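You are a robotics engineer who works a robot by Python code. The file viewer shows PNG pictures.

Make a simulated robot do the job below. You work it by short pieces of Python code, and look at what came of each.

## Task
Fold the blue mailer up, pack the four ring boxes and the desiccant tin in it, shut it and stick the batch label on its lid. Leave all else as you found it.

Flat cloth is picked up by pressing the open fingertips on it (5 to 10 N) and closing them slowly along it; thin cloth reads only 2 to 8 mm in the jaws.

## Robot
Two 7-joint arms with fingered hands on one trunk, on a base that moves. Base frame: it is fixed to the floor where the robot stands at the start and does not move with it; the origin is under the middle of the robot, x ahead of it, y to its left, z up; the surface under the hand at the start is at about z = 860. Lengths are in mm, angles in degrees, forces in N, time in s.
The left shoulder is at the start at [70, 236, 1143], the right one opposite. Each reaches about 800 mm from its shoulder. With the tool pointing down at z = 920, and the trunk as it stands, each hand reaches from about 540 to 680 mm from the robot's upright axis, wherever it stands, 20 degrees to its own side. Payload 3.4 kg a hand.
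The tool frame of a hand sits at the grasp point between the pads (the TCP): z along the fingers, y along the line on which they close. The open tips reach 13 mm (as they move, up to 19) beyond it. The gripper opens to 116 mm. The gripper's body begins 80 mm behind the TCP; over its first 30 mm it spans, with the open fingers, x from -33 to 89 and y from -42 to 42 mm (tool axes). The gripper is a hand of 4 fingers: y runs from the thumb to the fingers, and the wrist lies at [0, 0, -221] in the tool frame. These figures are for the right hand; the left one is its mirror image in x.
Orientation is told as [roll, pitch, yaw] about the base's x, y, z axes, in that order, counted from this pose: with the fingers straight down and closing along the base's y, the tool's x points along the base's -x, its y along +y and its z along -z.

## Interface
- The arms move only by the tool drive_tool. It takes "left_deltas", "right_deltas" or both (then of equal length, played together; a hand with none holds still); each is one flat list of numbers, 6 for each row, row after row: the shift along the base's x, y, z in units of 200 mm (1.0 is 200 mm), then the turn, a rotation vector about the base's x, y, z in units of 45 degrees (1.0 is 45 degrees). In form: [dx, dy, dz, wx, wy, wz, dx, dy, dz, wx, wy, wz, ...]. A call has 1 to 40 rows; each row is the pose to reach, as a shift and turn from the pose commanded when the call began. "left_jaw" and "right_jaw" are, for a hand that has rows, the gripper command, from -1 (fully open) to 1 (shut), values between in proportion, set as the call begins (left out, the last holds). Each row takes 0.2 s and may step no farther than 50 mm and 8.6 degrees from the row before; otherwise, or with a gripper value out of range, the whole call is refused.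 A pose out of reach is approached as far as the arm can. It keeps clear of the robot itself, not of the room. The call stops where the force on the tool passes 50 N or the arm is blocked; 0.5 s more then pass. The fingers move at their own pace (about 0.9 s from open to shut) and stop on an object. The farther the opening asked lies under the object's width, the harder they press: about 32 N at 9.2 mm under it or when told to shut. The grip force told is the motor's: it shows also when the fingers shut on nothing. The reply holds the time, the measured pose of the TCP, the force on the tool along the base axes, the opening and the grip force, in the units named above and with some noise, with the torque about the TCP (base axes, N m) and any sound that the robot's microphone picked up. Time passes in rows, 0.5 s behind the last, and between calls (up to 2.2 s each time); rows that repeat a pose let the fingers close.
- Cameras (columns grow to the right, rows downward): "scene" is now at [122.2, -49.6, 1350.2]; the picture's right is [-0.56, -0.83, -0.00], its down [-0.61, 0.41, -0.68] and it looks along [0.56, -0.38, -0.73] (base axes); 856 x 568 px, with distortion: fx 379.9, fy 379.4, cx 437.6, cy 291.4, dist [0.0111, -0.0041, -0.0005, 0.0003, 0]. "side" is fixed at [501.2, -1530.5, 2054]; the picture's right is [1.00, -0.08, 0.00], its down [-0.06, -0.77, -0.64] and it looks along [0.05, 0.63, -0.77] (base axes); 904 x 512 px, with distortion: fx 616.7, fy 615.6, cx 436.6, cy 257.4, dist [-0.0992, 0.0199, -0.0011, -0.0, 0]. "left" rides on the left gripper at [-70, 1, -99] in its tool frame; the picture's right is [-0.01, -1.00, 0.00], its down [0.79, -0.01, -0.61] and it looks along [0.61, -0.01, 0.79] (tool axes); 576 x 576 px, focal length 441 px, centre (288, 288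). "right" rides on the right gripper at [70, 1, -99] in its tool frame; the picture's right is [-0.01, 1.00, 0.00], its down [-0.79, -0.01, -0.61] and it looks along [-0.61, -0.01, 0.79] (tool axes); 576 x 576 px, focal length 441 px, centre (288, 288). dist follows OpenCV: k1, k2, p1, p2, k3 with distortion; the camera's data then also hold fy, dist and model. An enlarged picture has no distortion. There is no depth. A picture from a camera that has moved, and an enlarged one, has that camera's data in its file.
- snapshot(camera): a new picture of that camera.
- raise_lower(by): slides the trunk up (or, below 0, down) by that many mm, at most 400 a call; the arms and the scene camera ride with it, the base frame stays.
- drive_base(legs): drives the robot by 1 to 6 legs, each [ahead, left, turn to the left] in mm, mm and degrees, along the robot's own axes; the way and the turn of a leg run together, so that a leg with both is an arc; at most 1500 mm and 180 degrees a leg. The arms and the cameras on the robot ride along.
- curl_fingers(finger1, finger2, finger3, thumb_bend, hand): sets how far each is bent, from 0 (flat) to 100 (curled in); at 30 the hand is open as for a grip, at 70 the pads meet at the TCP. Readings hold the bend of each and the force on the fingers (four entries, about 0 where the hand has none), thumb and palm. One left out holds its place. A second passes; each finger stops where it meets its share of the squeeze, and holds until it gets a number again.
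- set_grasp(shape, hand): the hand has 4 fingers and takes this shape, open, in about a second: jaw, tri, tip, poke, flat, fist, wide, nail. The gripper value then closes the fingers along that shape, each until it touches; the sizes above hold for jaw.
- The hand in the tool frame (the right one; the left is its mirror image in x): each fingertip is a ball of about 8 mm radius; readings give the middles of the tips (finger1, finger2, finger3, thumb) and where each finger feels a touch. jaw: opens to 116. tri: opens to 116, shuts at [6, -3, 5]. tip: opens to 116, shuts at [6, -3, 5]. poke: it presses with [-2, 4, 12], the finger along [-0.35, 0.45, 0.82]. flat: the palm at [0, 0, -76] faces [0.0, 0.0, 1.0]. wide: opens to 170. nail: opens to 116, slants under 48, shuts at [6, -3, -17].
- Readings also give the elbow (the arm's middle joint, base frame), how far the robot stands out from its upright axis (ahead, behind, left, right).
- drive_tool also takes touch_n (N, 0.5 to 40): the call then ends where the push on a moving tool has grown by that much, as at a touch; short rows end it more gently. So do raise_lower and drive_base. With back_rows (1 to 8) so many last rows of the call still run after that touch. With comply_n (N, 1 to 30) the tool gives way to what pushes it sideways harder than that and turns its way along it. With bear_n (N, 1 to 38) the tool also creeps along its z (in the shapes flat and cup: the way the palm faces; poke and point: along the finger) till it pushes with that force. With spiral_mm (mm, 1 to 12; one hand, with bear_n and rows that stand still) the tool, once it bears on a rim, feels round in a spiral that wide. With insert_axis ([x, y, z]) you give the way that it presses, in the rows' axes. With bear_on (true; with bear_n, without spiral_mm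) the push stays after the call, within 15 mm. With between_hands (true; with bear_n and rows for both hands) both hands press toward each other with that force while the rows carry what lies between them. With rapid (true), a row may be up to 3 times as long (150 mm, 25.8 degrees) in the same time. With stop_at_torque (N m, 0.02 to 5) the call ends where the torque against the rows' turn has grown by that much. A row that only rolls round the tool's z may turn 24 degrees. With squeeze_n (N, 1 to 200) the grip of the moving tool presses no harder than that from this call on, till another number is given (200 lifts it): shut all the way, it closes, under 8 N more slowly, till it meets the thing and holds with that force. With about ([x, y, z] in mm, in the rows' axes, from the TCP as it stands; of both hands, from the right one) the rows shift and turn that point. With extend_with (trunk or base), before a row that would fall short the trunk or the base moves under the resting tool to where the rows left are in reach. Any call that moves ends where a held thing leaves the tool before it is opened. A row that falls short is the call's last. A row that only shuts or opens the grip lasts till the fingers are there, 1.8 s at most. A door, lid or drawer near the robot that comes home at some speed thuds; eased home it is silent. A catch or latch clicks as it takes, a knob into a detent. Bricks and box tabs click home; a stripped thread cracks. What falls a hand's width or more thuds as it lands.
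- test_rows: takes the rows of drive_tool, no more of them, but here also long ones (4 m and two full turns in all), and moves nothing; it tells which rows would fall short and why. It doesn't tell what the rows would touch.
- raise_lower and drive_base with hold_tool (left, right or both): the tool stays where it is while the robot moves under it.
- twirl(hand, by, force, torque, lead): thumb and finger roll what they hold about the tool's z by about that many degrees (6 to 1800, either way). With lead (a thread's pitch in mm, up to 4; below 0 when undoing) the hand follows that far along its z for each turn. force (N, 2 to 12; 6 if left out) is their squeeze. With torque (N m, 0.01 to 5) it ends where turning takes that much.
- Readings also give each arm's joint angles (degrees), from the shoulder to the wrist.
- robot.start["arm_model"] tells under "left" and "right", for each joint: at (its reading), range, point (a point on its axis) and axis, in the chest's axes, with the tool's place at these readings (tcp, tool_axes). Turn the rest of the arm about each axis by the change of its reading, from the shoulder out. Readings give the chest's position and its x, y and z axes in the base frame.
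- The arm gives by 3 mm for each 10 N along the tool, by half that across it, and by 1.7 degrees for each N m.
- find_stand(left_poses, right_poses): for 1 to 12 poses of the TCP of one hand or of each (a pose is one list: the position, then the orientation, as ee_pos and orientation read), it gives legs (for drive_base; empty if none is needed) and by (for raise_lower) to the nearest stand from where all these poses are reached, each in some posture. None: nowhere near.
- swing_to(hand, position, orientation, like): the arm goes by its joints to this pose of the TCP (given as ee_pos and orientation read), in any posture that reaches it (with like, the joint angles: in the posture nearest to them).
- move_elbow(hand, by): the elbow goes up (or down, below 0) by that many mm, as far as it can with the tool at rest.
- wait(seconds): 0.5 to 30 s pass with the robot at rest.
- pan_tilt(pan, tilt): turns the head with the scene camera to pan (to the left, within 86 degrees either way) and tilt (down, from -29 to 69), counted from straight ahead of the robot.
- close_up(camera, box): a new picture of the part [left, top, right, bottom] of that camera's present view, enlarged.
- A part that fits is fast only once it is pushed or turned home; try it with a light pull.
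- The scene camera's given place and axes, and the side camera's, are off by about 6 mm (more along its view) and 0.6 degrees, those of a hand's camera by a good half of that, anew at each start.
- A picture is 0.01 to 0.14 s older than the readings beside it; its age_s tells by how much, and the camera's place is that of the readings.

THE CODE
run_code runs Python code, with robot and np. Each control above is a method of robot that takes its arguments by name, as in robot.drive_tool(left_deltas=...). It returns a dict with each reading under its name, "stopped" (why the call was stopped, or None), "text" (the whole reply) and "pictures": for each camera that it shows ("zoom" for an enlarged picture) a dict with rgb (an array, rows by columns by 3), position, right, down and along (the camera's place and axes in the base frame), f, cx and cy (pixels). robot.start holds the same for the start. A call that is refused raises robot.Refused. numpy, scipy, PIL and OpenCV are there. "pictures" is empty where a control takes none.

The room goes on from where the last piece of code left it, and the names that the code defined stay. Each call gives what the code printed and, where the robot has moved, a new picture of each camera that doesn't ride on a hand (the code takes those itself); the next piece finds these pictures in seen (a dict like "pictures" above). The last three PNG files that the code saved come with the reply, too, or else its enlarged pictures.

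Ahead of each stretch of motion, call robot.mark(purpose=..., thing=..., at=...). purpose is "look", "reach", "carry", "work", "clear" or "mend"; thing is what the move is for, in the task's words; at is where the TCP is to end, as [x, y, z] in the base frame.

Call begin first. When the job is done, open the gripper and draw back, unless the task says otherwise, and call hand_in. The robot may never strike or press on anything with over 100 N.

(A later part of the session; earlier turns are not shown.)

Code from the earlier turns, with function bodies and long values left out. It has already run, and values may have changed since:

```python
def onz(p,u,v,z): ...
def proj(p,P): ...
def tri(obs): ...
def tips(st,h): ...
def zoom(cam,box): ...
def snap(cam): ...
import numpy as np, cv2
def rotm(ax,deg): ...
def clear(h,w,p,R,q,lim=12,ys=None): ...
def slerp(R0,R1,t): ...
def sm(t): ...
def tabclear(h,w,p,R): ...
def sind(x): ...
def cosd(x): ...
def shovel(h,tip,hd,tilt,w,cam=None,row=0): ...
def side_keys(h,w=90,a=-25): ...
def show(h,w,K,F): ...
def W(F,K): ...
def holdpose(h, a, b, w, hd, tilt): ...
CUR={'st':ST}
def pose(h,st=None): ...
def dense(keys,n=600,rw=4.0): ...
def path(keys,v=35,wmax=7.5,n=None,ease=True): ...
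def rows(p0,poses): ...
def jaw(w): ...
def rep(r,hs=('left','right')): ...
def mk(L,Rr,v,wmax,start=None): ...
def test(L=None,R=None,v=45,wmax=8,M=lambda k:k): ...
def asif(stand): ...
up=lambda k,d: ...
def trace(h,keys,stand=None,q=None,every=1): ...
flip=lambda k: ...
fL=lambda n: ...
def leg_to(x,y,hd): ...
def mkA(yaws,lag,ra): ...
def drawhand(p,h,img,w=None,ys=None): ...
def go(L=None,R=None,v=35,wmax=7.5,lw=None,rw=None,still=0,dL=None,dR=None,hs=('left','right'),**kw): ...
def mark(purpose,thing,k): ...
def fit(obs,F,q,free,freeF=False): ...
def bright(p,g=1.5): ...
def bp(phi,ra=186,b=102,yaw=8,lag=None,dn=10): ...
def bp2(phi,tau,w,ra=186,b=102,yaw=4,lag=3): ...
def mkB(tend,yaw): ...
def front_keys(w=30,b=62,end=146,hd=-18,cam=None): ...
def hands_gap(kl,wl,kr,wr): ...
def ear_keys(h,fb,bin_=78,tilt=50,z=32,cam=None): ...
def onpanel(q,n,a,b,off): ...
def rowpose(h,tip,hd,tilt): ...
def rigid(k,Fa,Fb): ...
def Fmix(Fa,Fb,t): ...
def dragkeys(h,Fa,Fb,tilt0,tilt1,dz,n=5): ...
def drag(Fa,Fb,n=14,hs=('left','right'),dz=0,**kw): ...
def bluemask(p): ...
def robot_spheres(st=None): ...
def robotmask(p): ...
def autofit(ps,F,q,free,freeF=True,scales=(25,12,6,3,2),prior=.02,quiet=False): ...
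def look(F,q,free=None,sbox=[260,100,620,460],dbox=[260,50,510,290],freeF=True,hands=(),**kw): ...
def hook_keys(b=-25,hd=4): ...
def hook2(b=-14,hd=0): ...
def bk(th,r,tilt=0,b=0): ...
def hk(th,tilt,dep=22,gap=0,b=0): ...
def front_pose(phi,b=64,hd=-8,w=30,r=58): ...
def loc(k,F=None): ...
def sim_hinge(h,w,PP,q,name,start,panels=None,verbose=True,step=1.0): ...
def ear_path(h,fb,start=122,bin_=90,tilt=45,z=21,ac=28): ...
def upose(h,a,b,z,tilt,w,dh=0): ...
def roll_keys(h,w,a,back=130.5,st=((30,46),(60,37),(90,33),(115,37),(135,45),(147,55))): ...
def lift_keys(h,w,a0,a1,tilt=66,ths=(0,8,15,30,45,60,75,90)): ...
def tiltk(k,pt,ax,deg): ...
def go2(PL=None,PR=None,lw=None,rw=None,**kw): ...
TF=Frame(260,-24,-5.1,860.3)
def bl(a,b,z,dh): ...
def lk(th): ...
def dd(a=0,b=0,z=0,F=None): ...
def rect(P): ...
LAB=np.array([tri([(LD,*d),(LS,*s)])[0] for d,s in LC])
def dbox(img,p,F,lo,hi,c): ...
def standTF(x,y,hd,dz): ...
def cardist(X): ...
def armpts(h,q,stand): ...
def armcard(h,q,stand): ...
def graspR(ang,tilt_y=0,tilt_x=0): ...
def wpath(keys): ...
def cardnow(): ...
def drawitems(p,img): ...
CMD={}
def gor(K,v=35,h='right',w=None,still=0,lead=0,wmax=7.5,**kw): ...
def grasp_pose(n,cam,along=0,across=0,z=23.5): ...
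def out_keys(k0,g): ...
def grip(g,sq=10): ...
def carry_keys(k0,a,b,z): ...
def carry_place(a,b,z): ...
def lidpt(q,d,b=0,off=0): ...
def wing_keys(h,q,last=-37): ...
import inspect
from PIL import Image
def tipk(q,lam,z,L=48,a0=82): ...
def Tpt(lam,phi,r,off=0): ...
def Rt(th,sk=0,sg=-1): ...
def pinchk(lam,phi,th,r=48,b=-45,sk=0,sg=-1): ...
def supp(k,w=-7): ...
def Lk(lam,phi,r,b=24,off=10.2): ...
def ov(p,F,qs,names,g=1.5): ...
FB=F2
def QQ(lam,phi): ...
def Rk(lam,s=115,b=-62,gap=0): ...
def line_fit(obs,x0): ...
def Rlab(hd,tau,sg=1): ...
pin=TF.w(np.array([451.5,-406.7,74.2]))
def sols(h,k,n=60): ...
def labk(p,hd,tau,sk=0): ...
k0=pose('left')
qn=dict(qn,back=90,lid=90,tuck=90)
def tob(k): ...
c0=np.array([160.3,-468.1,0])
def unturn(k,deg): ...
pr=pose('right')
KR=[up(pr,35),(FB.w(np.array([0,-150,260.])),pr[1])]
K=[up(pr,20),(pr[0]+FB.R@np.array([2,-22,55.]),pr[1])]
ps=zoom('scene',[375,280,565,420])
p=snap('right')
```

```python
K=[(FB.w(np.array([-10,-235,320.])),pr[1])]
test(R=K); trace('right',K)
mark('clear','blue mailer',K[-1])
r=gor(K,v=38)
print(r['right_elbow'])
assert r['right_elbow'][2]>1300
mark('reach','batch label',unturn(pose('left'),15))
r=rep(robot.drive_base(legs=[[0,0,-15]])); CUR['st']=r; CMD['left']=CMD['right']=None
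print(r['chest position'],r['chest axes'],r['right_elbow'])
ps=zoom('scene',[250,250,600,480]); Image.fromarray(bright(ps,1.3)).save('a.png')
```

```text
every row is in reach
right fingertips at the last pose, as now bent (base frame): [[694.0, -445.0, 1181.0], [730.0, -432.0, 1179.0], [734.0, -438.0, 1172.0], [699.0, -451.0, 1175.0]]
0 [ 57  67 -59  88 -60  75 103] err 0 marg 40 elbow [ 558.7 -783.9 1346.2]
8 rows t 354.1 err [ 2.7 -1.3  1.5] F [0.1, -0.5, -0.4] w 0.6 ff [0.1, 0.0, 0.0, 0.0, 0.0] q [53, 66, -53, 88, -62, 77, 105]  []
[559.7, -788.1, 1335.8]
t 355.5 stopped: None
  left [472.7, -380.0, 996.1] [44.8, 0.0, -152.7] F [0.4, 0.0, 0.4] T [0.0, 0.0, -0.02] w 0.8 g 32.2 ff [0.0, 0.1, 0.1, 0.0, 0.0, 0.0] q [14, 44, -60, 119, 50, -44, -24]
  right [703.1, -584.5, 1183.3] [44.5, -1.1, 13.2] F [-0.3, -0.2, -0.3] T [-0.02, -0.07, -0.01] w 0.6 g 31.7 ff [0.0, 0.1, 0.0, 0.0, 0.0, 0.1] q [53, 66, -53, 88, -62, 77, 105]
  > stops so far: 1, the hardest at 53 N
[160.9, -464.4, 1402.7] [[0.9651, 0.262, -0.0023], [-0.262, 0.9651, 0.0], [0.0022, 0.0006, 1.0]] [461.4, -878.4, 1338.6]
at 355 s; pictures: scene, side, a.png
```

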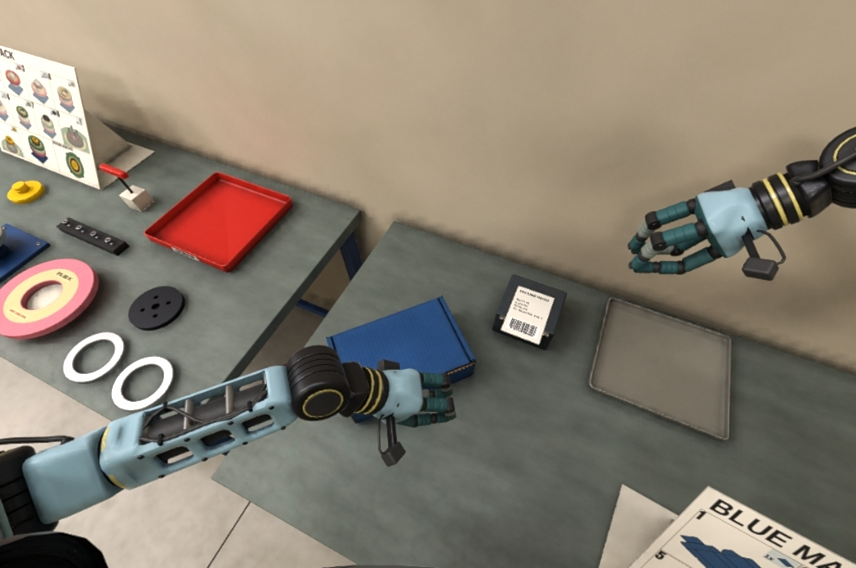

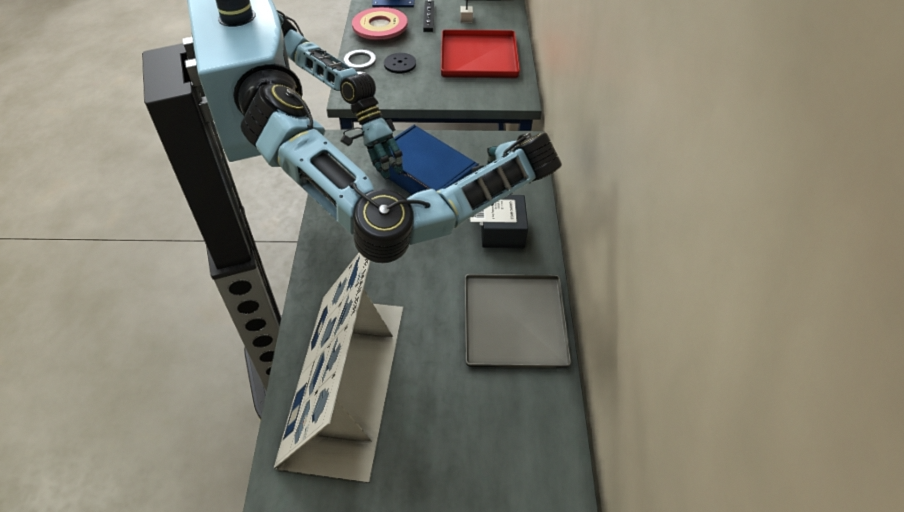

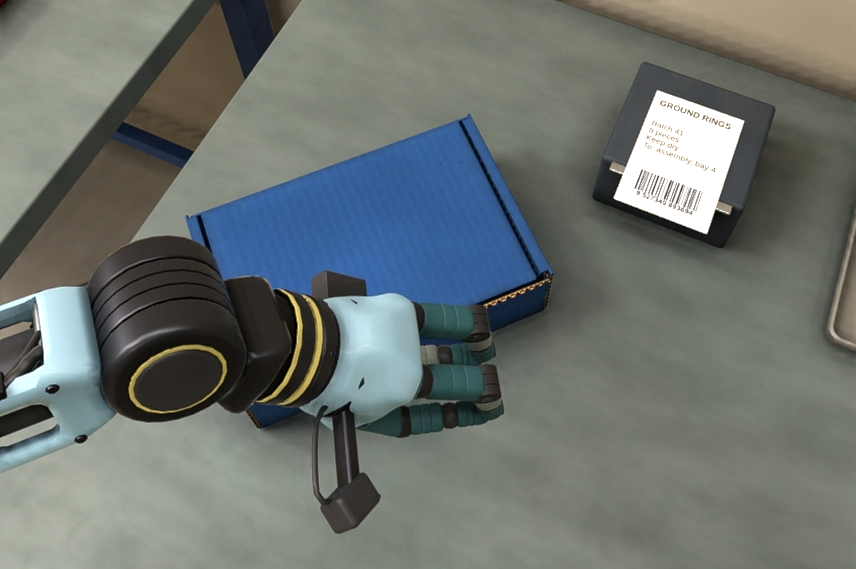

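```python
ps=zoom('scene',[480,265,580,360])
import cv2
im=np.ascontiguousarray(bright(ps,1.1))
for P in LAB: cv2.circle(im,tuple(int(round(x)) for x in np.ravel(proj(ps,P))),4,(255,0,0),1)
Image.fromarray(im).save('a.png')
g=labk(pin+TF.R@np.array([1,0,0]),-5.3,55); pre=(g[0]-45*g[1][:,2],g[1]); k0=pose('left')
mid=(np.array([560,-435,1000.]),slerp(k0[1],pre[1],.65))
for p,R in path([k0,mid,pre,g],v=25): print(np.round(p),{n:v for n,v in clear('left',30,*loc((p,R)),qn,35).items() if n in('front','outR','lid')})
test(L=[mid,pre,g,up(g,80)]); trace('left',[mid,pre,g])
```

```text
[ 478. -384.  997.] {}
[ 492. -394.  998.] {}
[ 507. -405.  999.] {}
[ 524. -415. 1000.] {}
[ 543. -426. 1000.] {}
[ 564. -437. 1000.] {}
[ 584. -447.  994.] {'outR': (34.9, 'f3 tip')}
[ 604. -457.  983.] {'front': (33.5, 'f3 dist'), 'outR': (31.6, 'f3 dist')}
[ 624. -464.  969.] {'front': (31.9, 'f3 prox'), 'outR': (30.7, 'f3 prox')}
[ 644. -467.  957.] {'front': (32.3, 'f3 prox'), 'outR': (30.7, 'f3 prox')}
[ 663. -469.  943.] {'outR': (34.0, 'f3 prox')}
[ 670. -469.  937.] {'outR': (34.0, 'palm')}
every row is in reach
left fingertips at the last pose, as now bent (base frame): [[674.0, -488.0, 1021.0], [678.0, -450.0, 1021.0], [674.0, -450.0, 1013.0], [668.0, -487.0, 1014.0]]
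0 [ -3  12 -51 108  -8 -47  16] err 0 marg 25 elbow [ 158.4 -180.7 1129.7]
1 [ 11  -3 -61  78 -37 -48  59] err 0 marg 20 elbow [ 237.  -239.3 1138.3]
2 [ 27  -5 -75  61 -30 -46  76] err 0 marg 18 elbow [ 301.9 -234.5 1165.3]
at 355 s; pictures: scene, side, a.png
```

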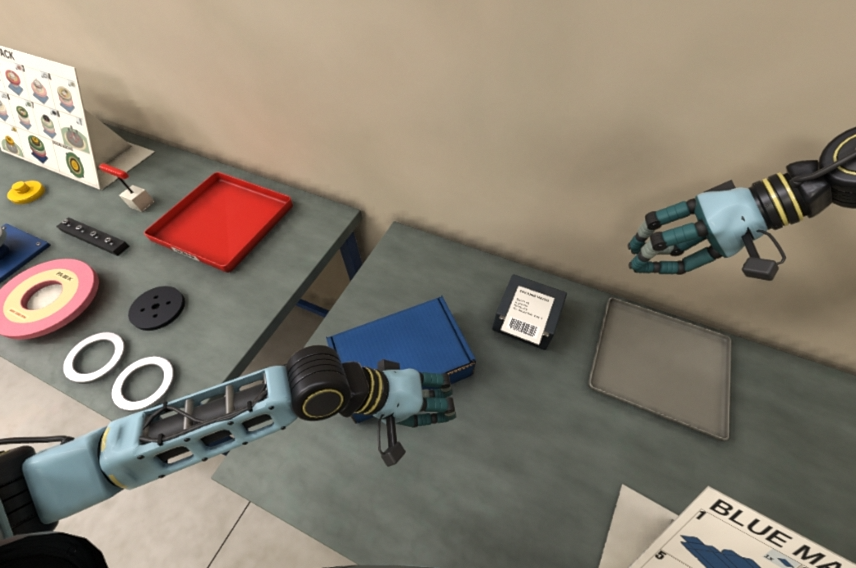

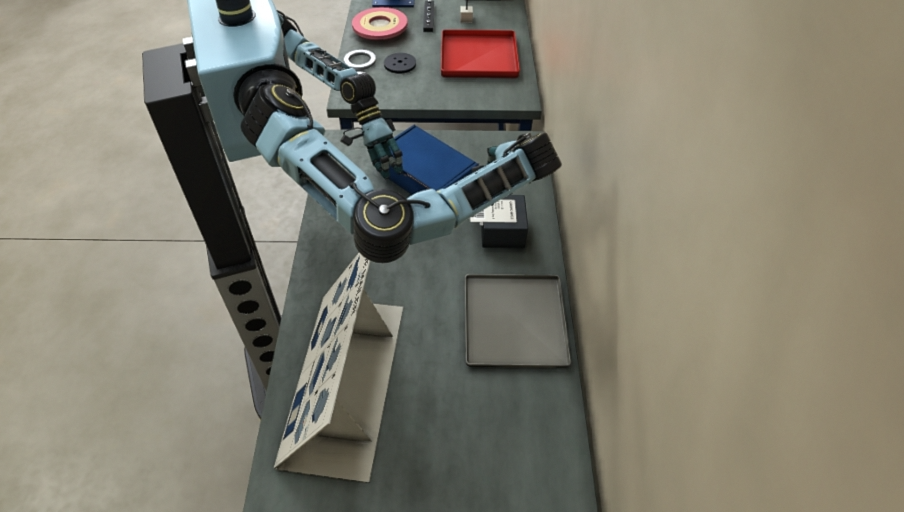

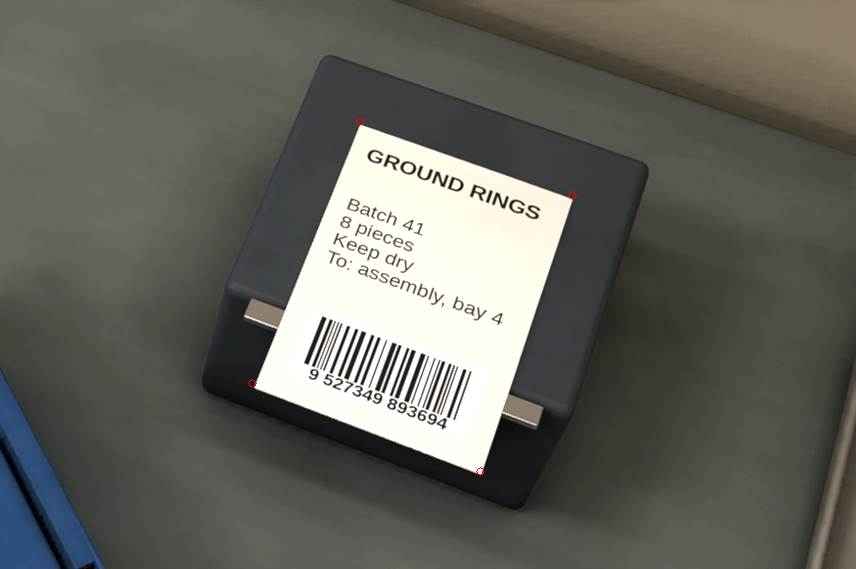

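```python
pre=(g[0]-35*g[1][:,2],g[1])
mark('reach','batch label',pre)
r=gor([mid,pre],v=28,h='left',w=30)
p=snap('left'); im=np.ascontiguousarray(bright(p,1.0))
for P in LAB: cv2.circle(im,tuple(int(round(x)) for x in np.ravel(proj(p,P))),4,(255,0,0),1)
for P in tips(r,'left'): cv2.circle(im,tuple(int(round(x)) for x in np.ravel(proj(p,P))),3,(0,255,0),1)
Image.fromarray(im).resize((1152,1152),Image.BICUBIC).save('a.png')
print([np.round(TF.l(t),1) for t in tips(r,'left')],r['left_fingertips'])
```

```text
11 rows t 359.6 err [ 0.5  0.5 -0.1] F [0.0, -0.3, -0.8] w 29.3 ff [0.0, 0.0, 0.0, 0.0, 0.0] q [7, -7, -54, 76, -40, -44, 54]  []
[array([ 436.5, -425.5,  113.4]), array([ 437.2, -386.9,  113.3]), array([ 411.4, -386.8,   74.3]), array([ 411.4, -424.7,   75.2])] [[-19.3, 22.9, 4.1], [19.3, 23.0, 4.6], [19.2, -23.7, 5.7], [-18.7, -22.8, 5.3]]
at 360 s; pictures: scene, side, a.png
```

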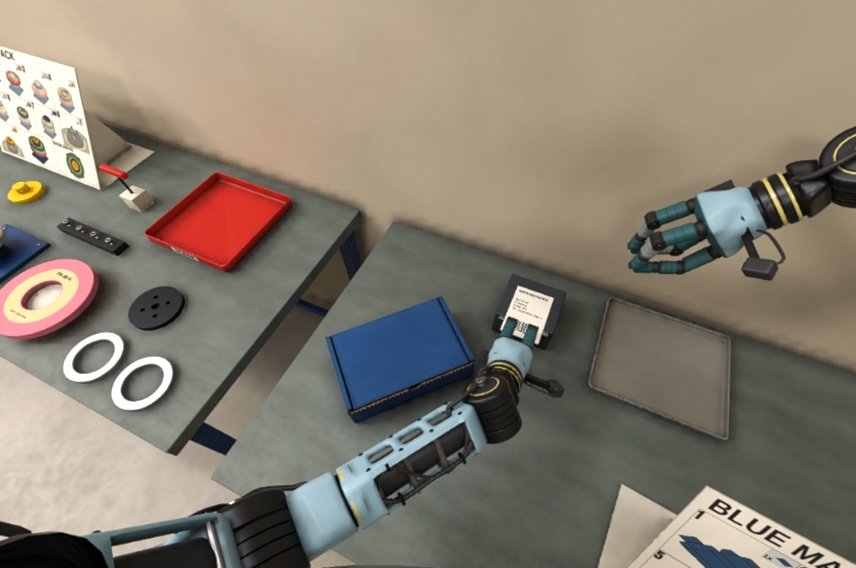

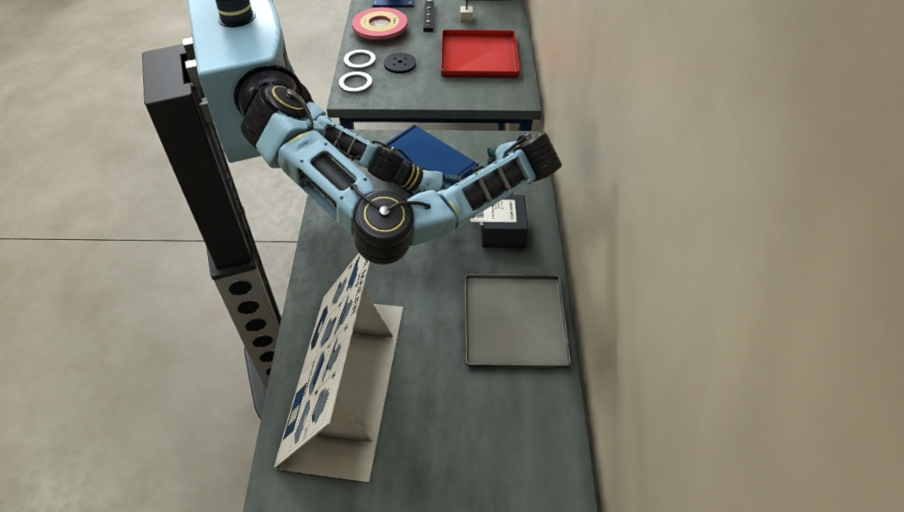

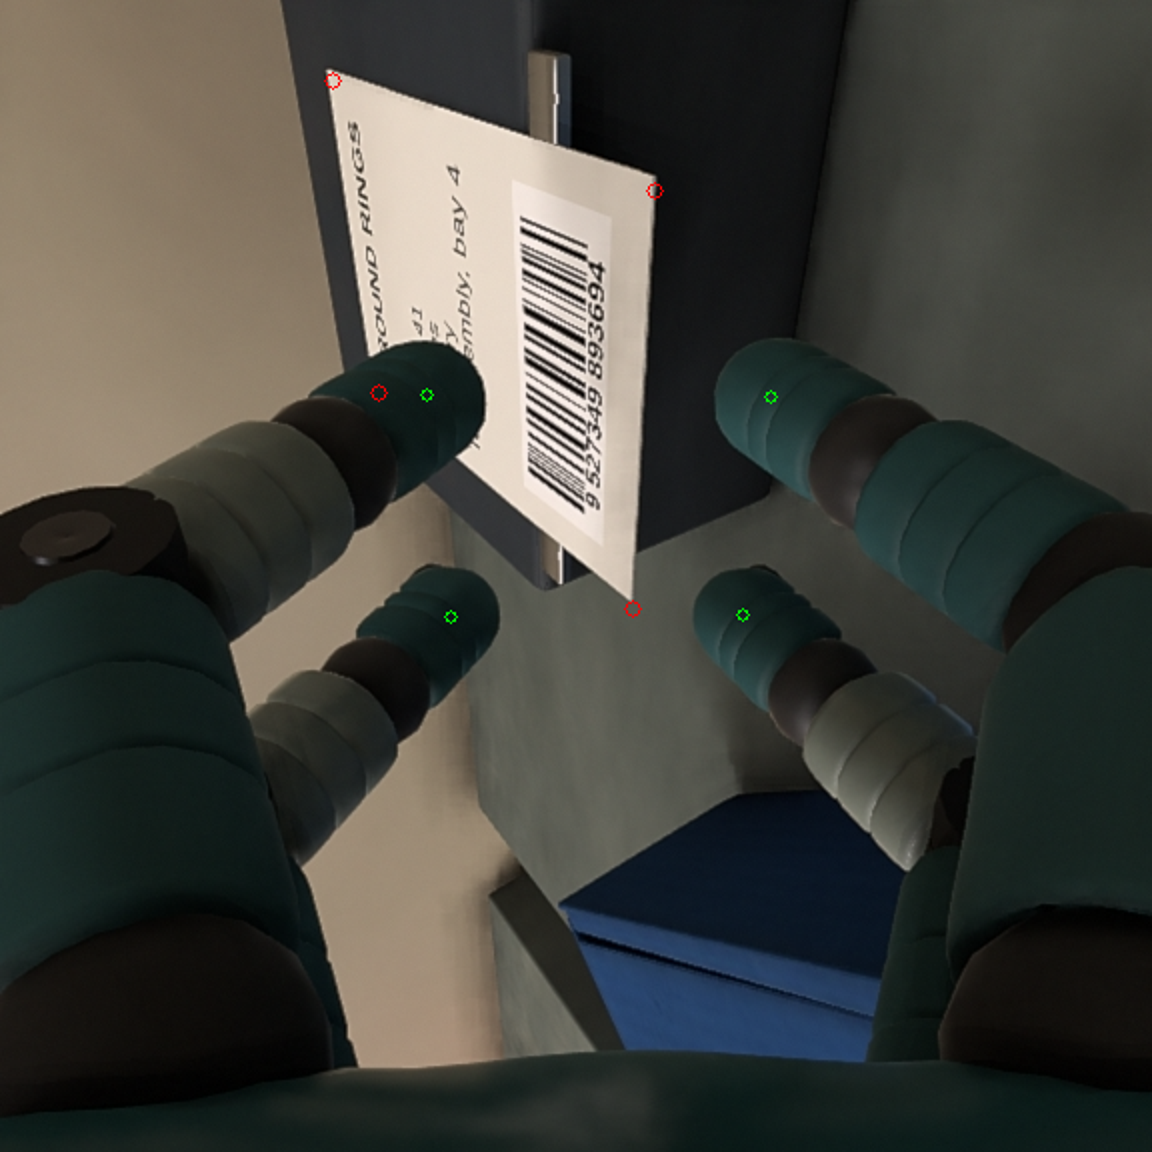

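```python
g1=(g[0]+TF.R@np.array([1,-1,0]),g[1]); g2=(g1[0]+TF.R@np.array([1,0,5]),g[1])
mark('reach','batch label',g1)
r=gor([g1],v=10,h='left')
p0=snap('left')
r=gor([g2],v=3,h='left',w=-10,squeeze_n=10,still=3)
print(r['left_grasp_force'],r['left_fingertips'],r.get('left_touch'),[np.round(TF.l(t),1) for t in tips(r,'left')])
p=snap('left'); Image.fromarray(np.hstack([bright(p0,1.1),bright(p,1.1)])).resize((1728,864),Image.BICUBIC).save('a.png')
ps=zoom('scene',[480,265,580,360]); Image.fromarray(bright(ps,1.1)).save('b.png')
```

```text
6 rows t 361.8 err [-0.8  1.2  0.4] F [0.2, 0.1, 0.2] w 29.3 ff [0.1, 0.0, 0.0, 0.0, 0.0] q [22, -6, -69, 63, -33, -45, 71]  []
5 rows t 363.3 err [-0.4 -0.6 -0.5] F [1.2, -0.2, 0.9] w 0.1 ff [1.9, 2.7, 1.3, 0.1, 0.7] q [23, -6, -69, 64, -32, -45, 70]  []
9.7 [[-18.7, 9.8, 5.1], [18.7, 8.8, 7.1], [19.0, -6.5, 4.8], [-19.2, -5.9, 4.4]] [[-19.2, 3.6, 8.6], [17.5, 2.8, 8.5], [19.7, -0.3, 2.1], [-17.3, 0.9, 2.2]] [array([ 459.8, -427.1,   86.6]), array([ 461.1, -389.7,   84.7]), array([ 450.4, -389.3,   73.6]), array([ 450.2, -427.5,   74.2])]
at 363 s; pictures: scene, side, a.png, b.png
```

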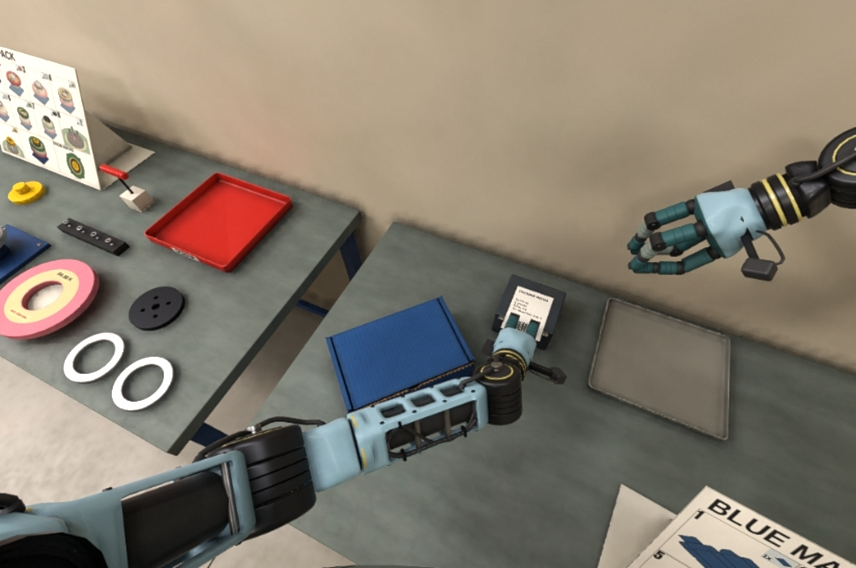

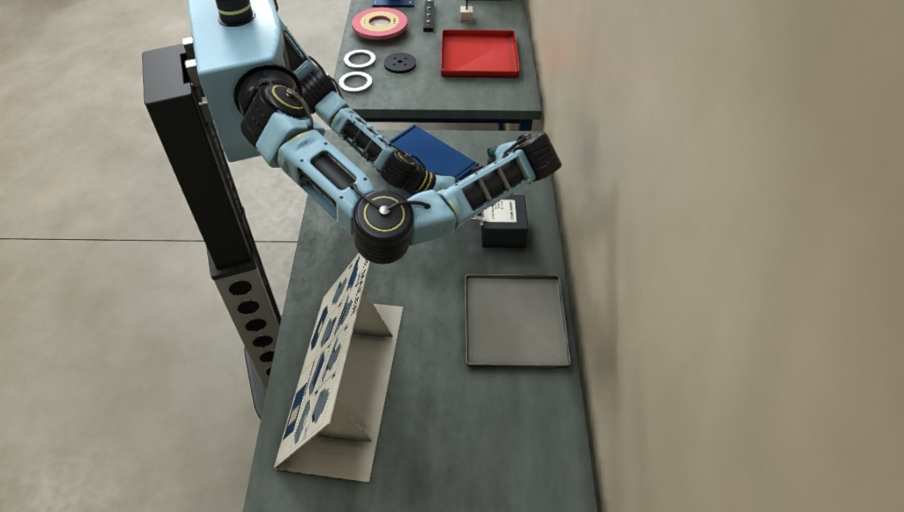

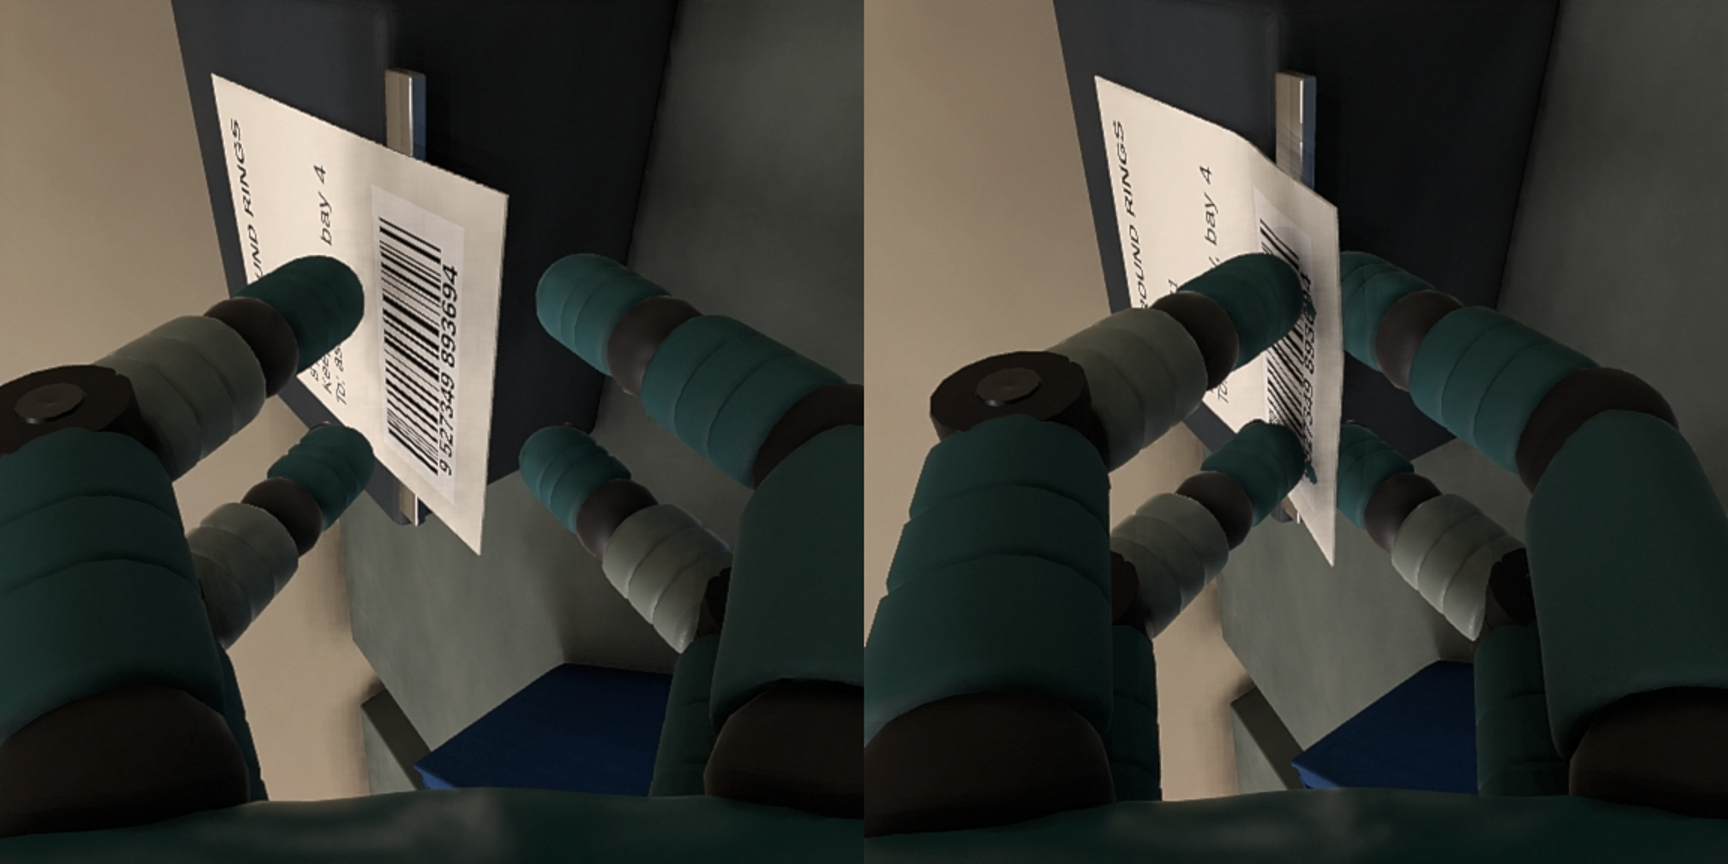

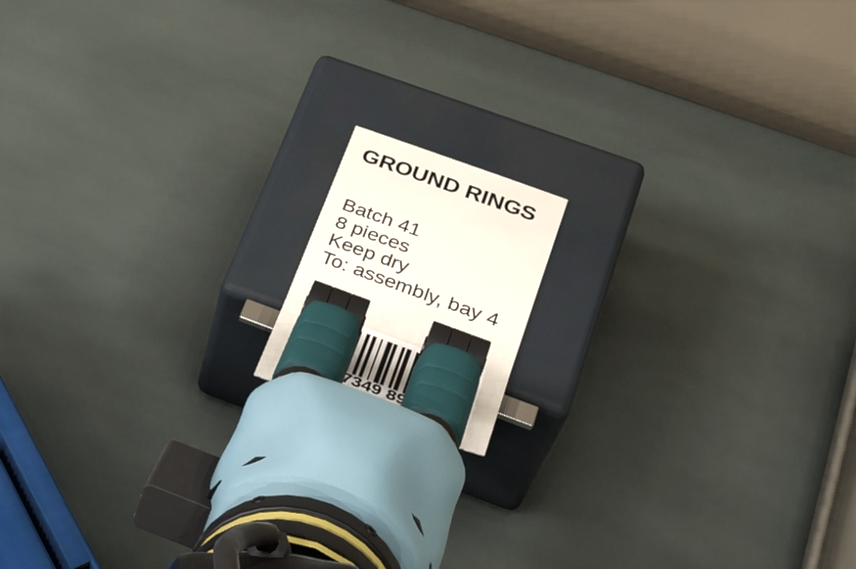

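```python
k0=pose('left')
K=[(k0[0]+TF.R@np.array(d),k0[1]) for d in ((5,0,22),(13,0,48),(20,0,72))]
mark('carry','batch label: peel off the dispenser',K[-1])
r=gor(K,v=8,h='left',touch_n=7)
print(r['left_grasp_force'],r.get('left_touch'))
p=snap('left'); Image.fromarray(bright(p,1.1)).resize((864,864),Image.BICUBIC).save('a.png')
ps=zoom('scene',[480,245,600,360]); Image.fromarray(bright(ps,1.1)).save('b.png')
p2=snap('right'); Image.fromarray(bright(p2,1.1)).save('c.png')
```

```text
11 rows t 366.9 err [-0.3 -1.2 -0.4] F [-0.5, -0.4, -0.3] w 0.1 ff [8.7, 8.2, 7.9, 0.1, 9.0] q [27, -5, -66, 75, -22, -54, 59]  []
9.9 [[-18.7, 2.7, 4.1], [18.0, 1.1, 4.6], [19.2, 0.6, 2.0], [-17.9, 3.2, 4.0]]
at 367 s; pictures: scene, side, a.png, b.png, c.png
```

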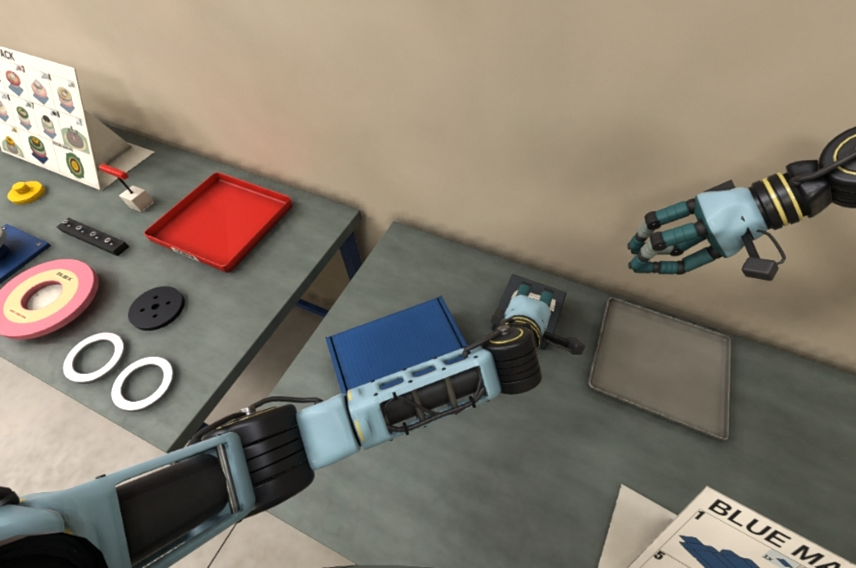

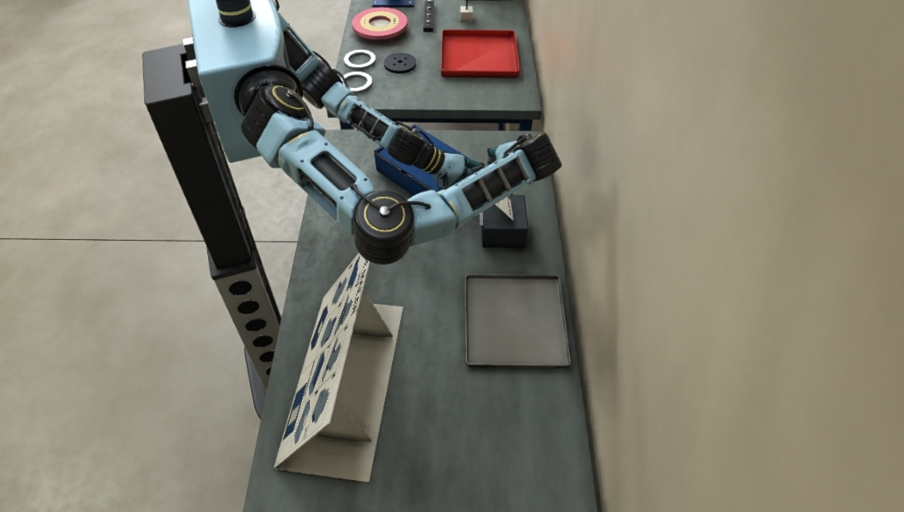

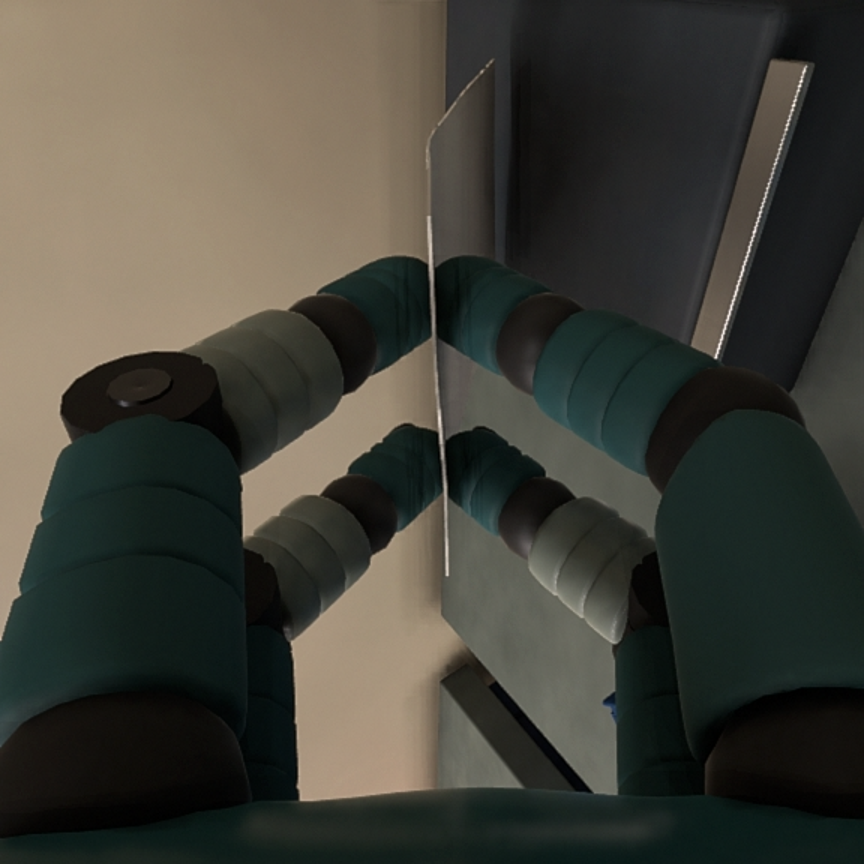

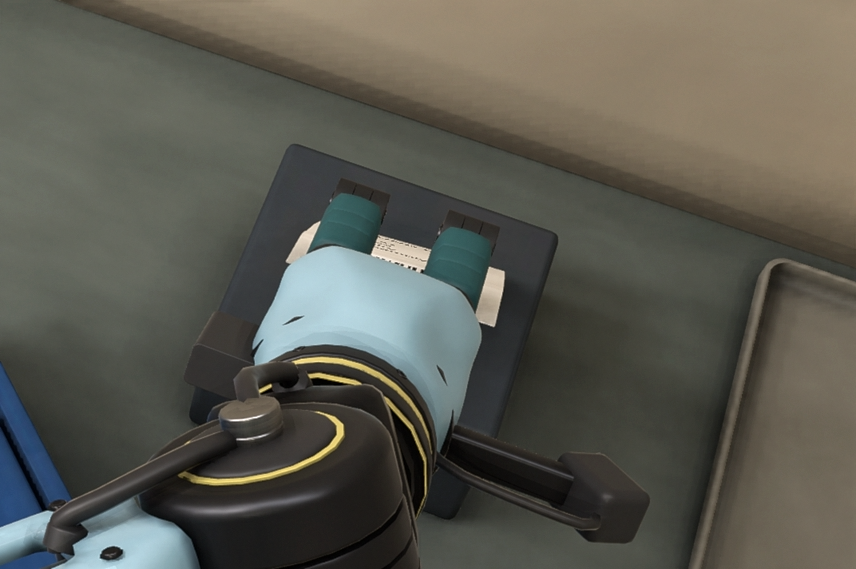

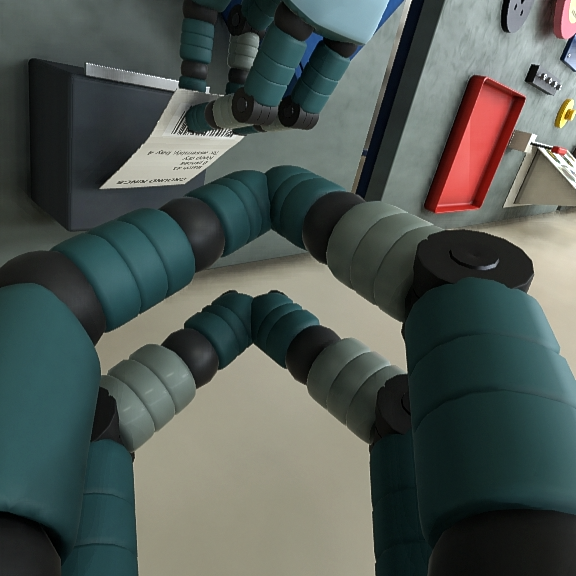

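```python
pR=zoom('right',[80,60,280,260]); pD=zoom('side',[480,185,530,235]); pL=snap('left')
Image.fromarray(bright(pR,1.1)).save('a.png'); Image.fromarray(bright(pD,1.2)).save('b.png')
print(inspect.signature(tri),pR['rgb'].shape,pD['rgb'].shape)
```

```text
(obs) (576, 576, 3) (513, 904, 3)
at 367 s; pictures: a.png, b.png
```

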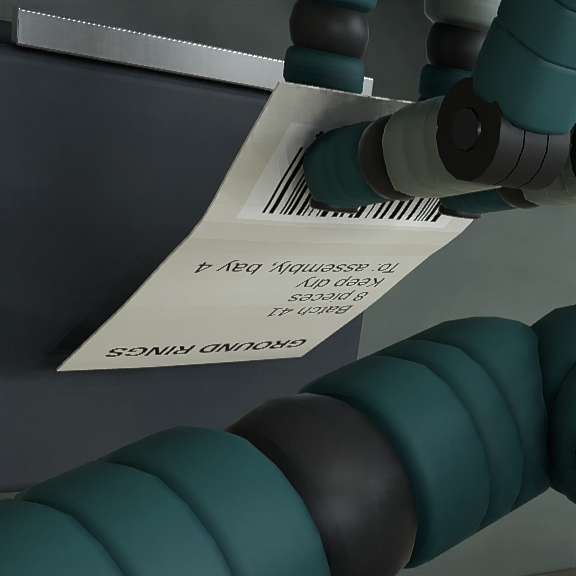

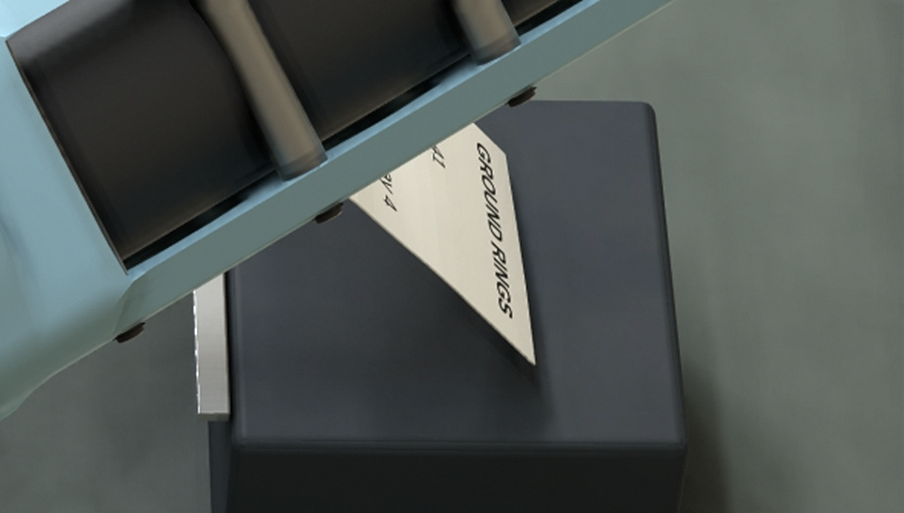

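```python
def T3(obs):
    o=tri(obs); return o
FR=T3([(pR,57,371),(pD,535,365),(pL,494/1.5,59/1.5)]); FL=T3([(pR,301,357),(pD,506,153)]); NR=T3([(pR,277,82),(pL,428/1.5,215/1.5)])
print(FR,FL,NR)
k=pose('left')
for X in (FR,FL,NR):
    P=np.ravel(X[0] if isinstance(X,tuple) else X); print(np.round(TF.l(P),1),np.round(k[1].T@(P-k[0]),1))
print(TF.l(k[0]))
```

```text
(array([ 762.6, -520.8,  945.2]), array([0.8, 0.7, 1.3])) (array([ 767.1, -446. ,  942.4]), array([0.1, 0.1])) (array([ 681.7, -510.6, 1022.5]), array([0.4, 0.4]))
[ 544.8 -450.2   84.9] [-40.4 -12.5 100.7]
[ 542.6 -375.2   82.1] [ 34.6 -16.2 100.3]
[ 463.3 -447.2  162.2] [-37.6   3.6 -10.5]
[ 469.9 -409.6  153.2]
at 367 s; pictures: none, as the robot has not moved
```

```python
ex=np.array([75,-3.3,0.4]); ex/=np.linalg.norm(ex); ez=np.array([0,0,1.]); ez=ez-ex*(ez@ex); ez/=np.linalg.norm(ez); QL=np.column_stack([ex,np.cross(ez,ex),ez])
ps=zoom('side',[360,110,490,210]); 
def lay(a,z,tau,b=-17): return FB.w(np.array([a,b,z],float)),Rlab(FB.th,tau)@QL.T
k0=pose('left'); hov=lay(-15,160,55)
mid=((k0[0]+hov[0])/2+[0,0,22],slerp(k0[1],hov[1],.5))
K=[(k0[0]+np.array([-8,10,12]),slerp(k0[1],hov[1],.06)),mid,hov]
for tau,z in ((55,103),(50,99),(47,97)):
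    k=loc(lay(-41,z,tau)); print(tau,z,clear('left',0,*k,qn,12),clear('left',8,*k,qn,12))
test(L=K+[lay(-41,99,50)])
mark('carry','batch label',hov)
r=gor(K,v=24,h='left',wmax=5)
p=snap('left'); Image.fromarray(bright(p,1.3)).resize((864,864),Image.BICUBIC).save('a.png')
ps=zoom('scene',[310,275,490,430]); Image.fromarray(bright(ps,1.1)).save('b.png')
pD=zoom('side',[385,110,485,190]); Image.fromarray(bright(pD,1.2)).save('c.png')
```

```text
55 103 {'front': (6.8, 'f4 prox'), 'lid': (6.4, 'f4 dist'), 'tuck': (6.4, 'f4 dist')} {'front': (5.1, 'f4 dist'), 'lid': (4.2, 'f4 dist'), 'tuck': (4.3, 'f4 dist')}
50 99 {'front': (6.6, 'f4 dist'), 'lid': (5.0, 'f4 tip'), 'tuck': (5.6, 'f4 dist')} {'front': (4.3, 'f4 dist'), 'lid': (1.9, 'f4 tip'), 'tuck': (3.0, 'f4 dist')}
47 97 {'front': (6.6, 'f4 dist'), 'lid': (3.1, 'f4 tip'), 'tuck': (5.1, 'f4 dist')} {'front': (4.2, 'f4 dist'), 'lid': (0.1, 'f4 tip'), 'tuck': (2.7, 'f4 dist')}
every row is in reach
left fingertips at the last pose, as now bent (base frame): [[563.0, -307.0, 963.0], [536.0, -280.0, 962.0], [530.0, -284.0, 955.0], [557.0, -312.0, 954.0]]
12 rows t 369.8 err [-0.2  0.9  0.7] F [-0.2, -0.4, 0.9] w 0.1 ff [8.8, 8.1, 7.7, 0.1, 9.1] q [8, 8, -59, 102, -44, -93, 80]  []
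at 370 s; pictures: scene, side, a.png, b.png, c.png
```

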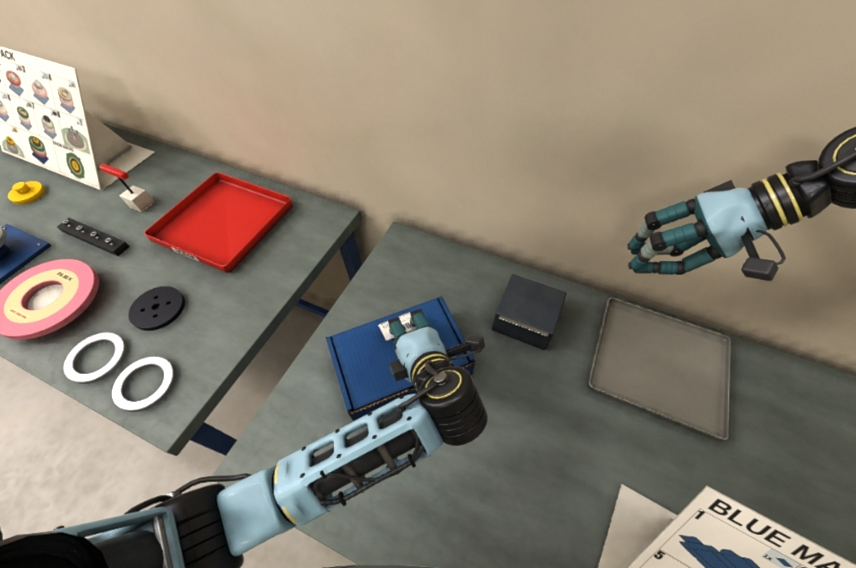

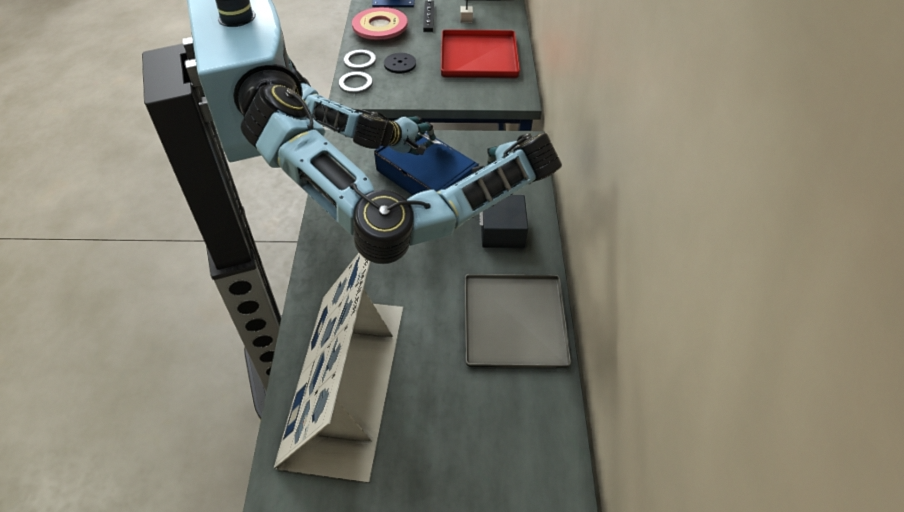

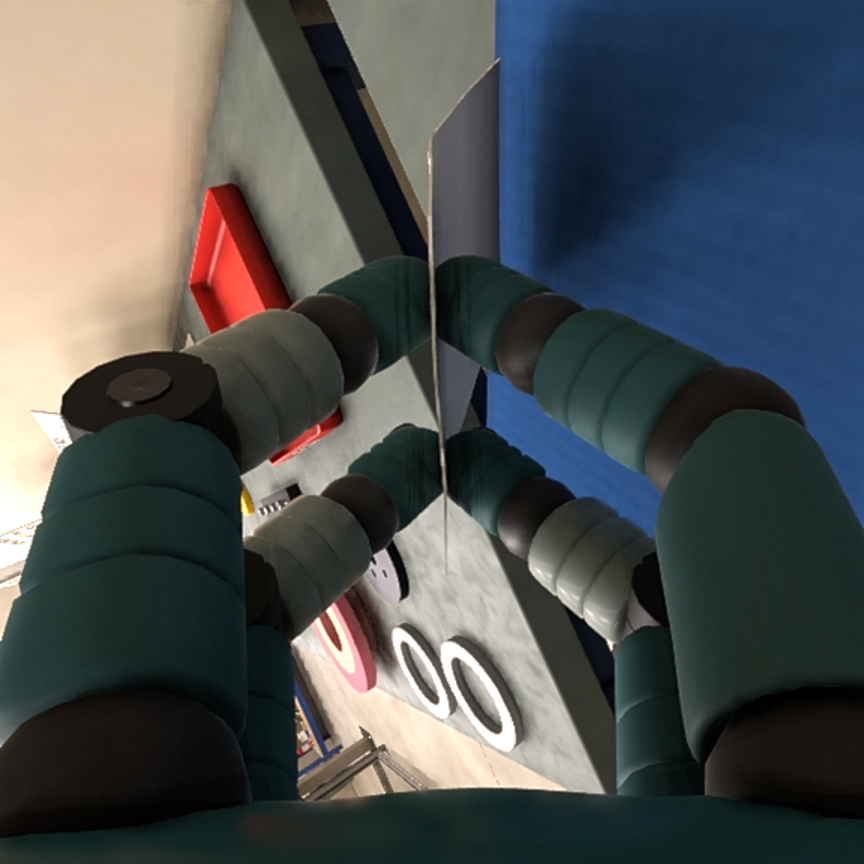

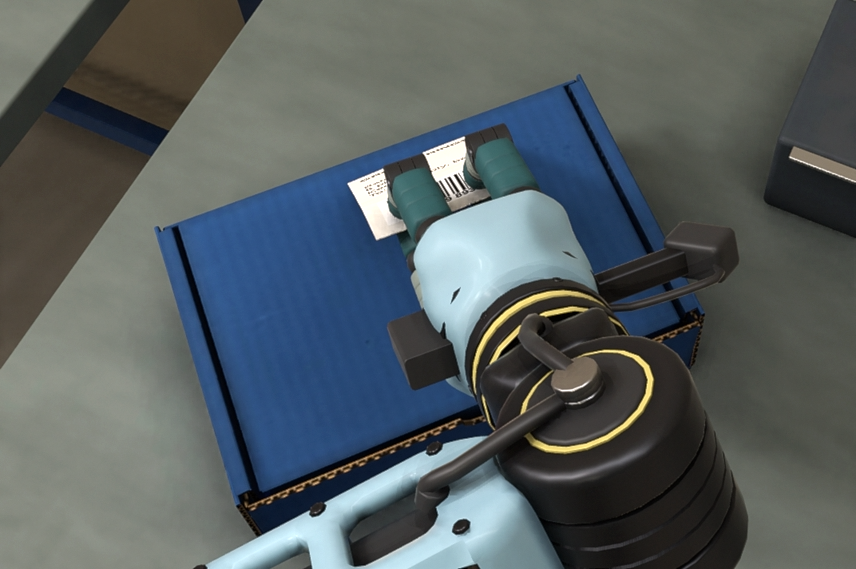

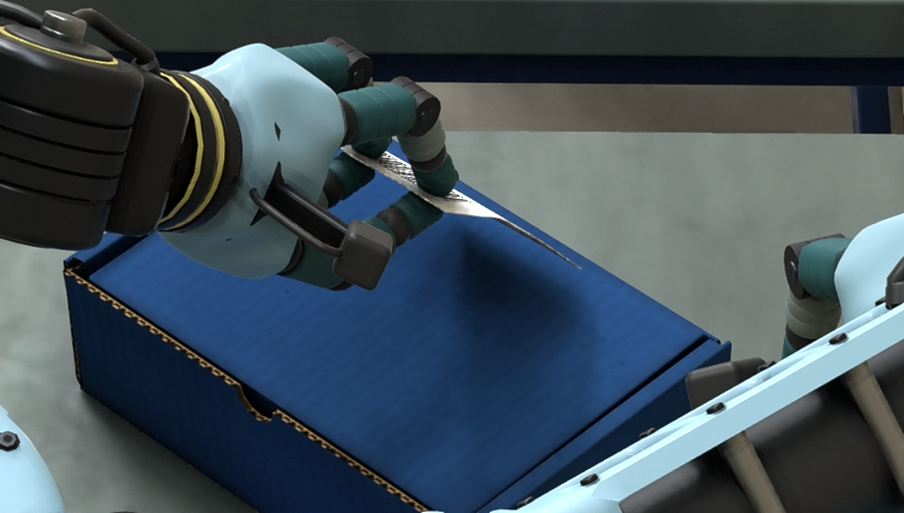

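```python
X=tri([(p,499/1.5,59/1.5),(pD,581,269)]); print(X,FB.l(X[0]))
z=X[0][2]
print('FL',FB.l(np.ravel(onz(ps,348,183,z))),'edge',FB.l(np.ravel(onz(ps,463,138,z))))
for uv in ((178,227),(564,86),(257,490)): print('lid',FB.l(np.ravel(onz(ps,*uv,860.3+76))))
print('side lid',FB.l(np.ravel(onz(pD,703,334,860.3+76))))
print(loc(pose('left'))[0])
```

```text
(array([ 643.7, -263. ,  950.6]), array([0.8, 0.8])) [ 57.7 -57.5  90.3]
FL [55.2 21.3 90.3] edge [ 57.  -43.9  90.3]
lid [ 73.8 111.   76. ]
lid [  74.6 -110.3   76. ]
lid [-76.4 111.6  76. ]
side lid [  75.9 -111.4   76. ]
[-14.5 -16.2 160.7]
at 370 s; pictures: none, as the robot has not moved
```

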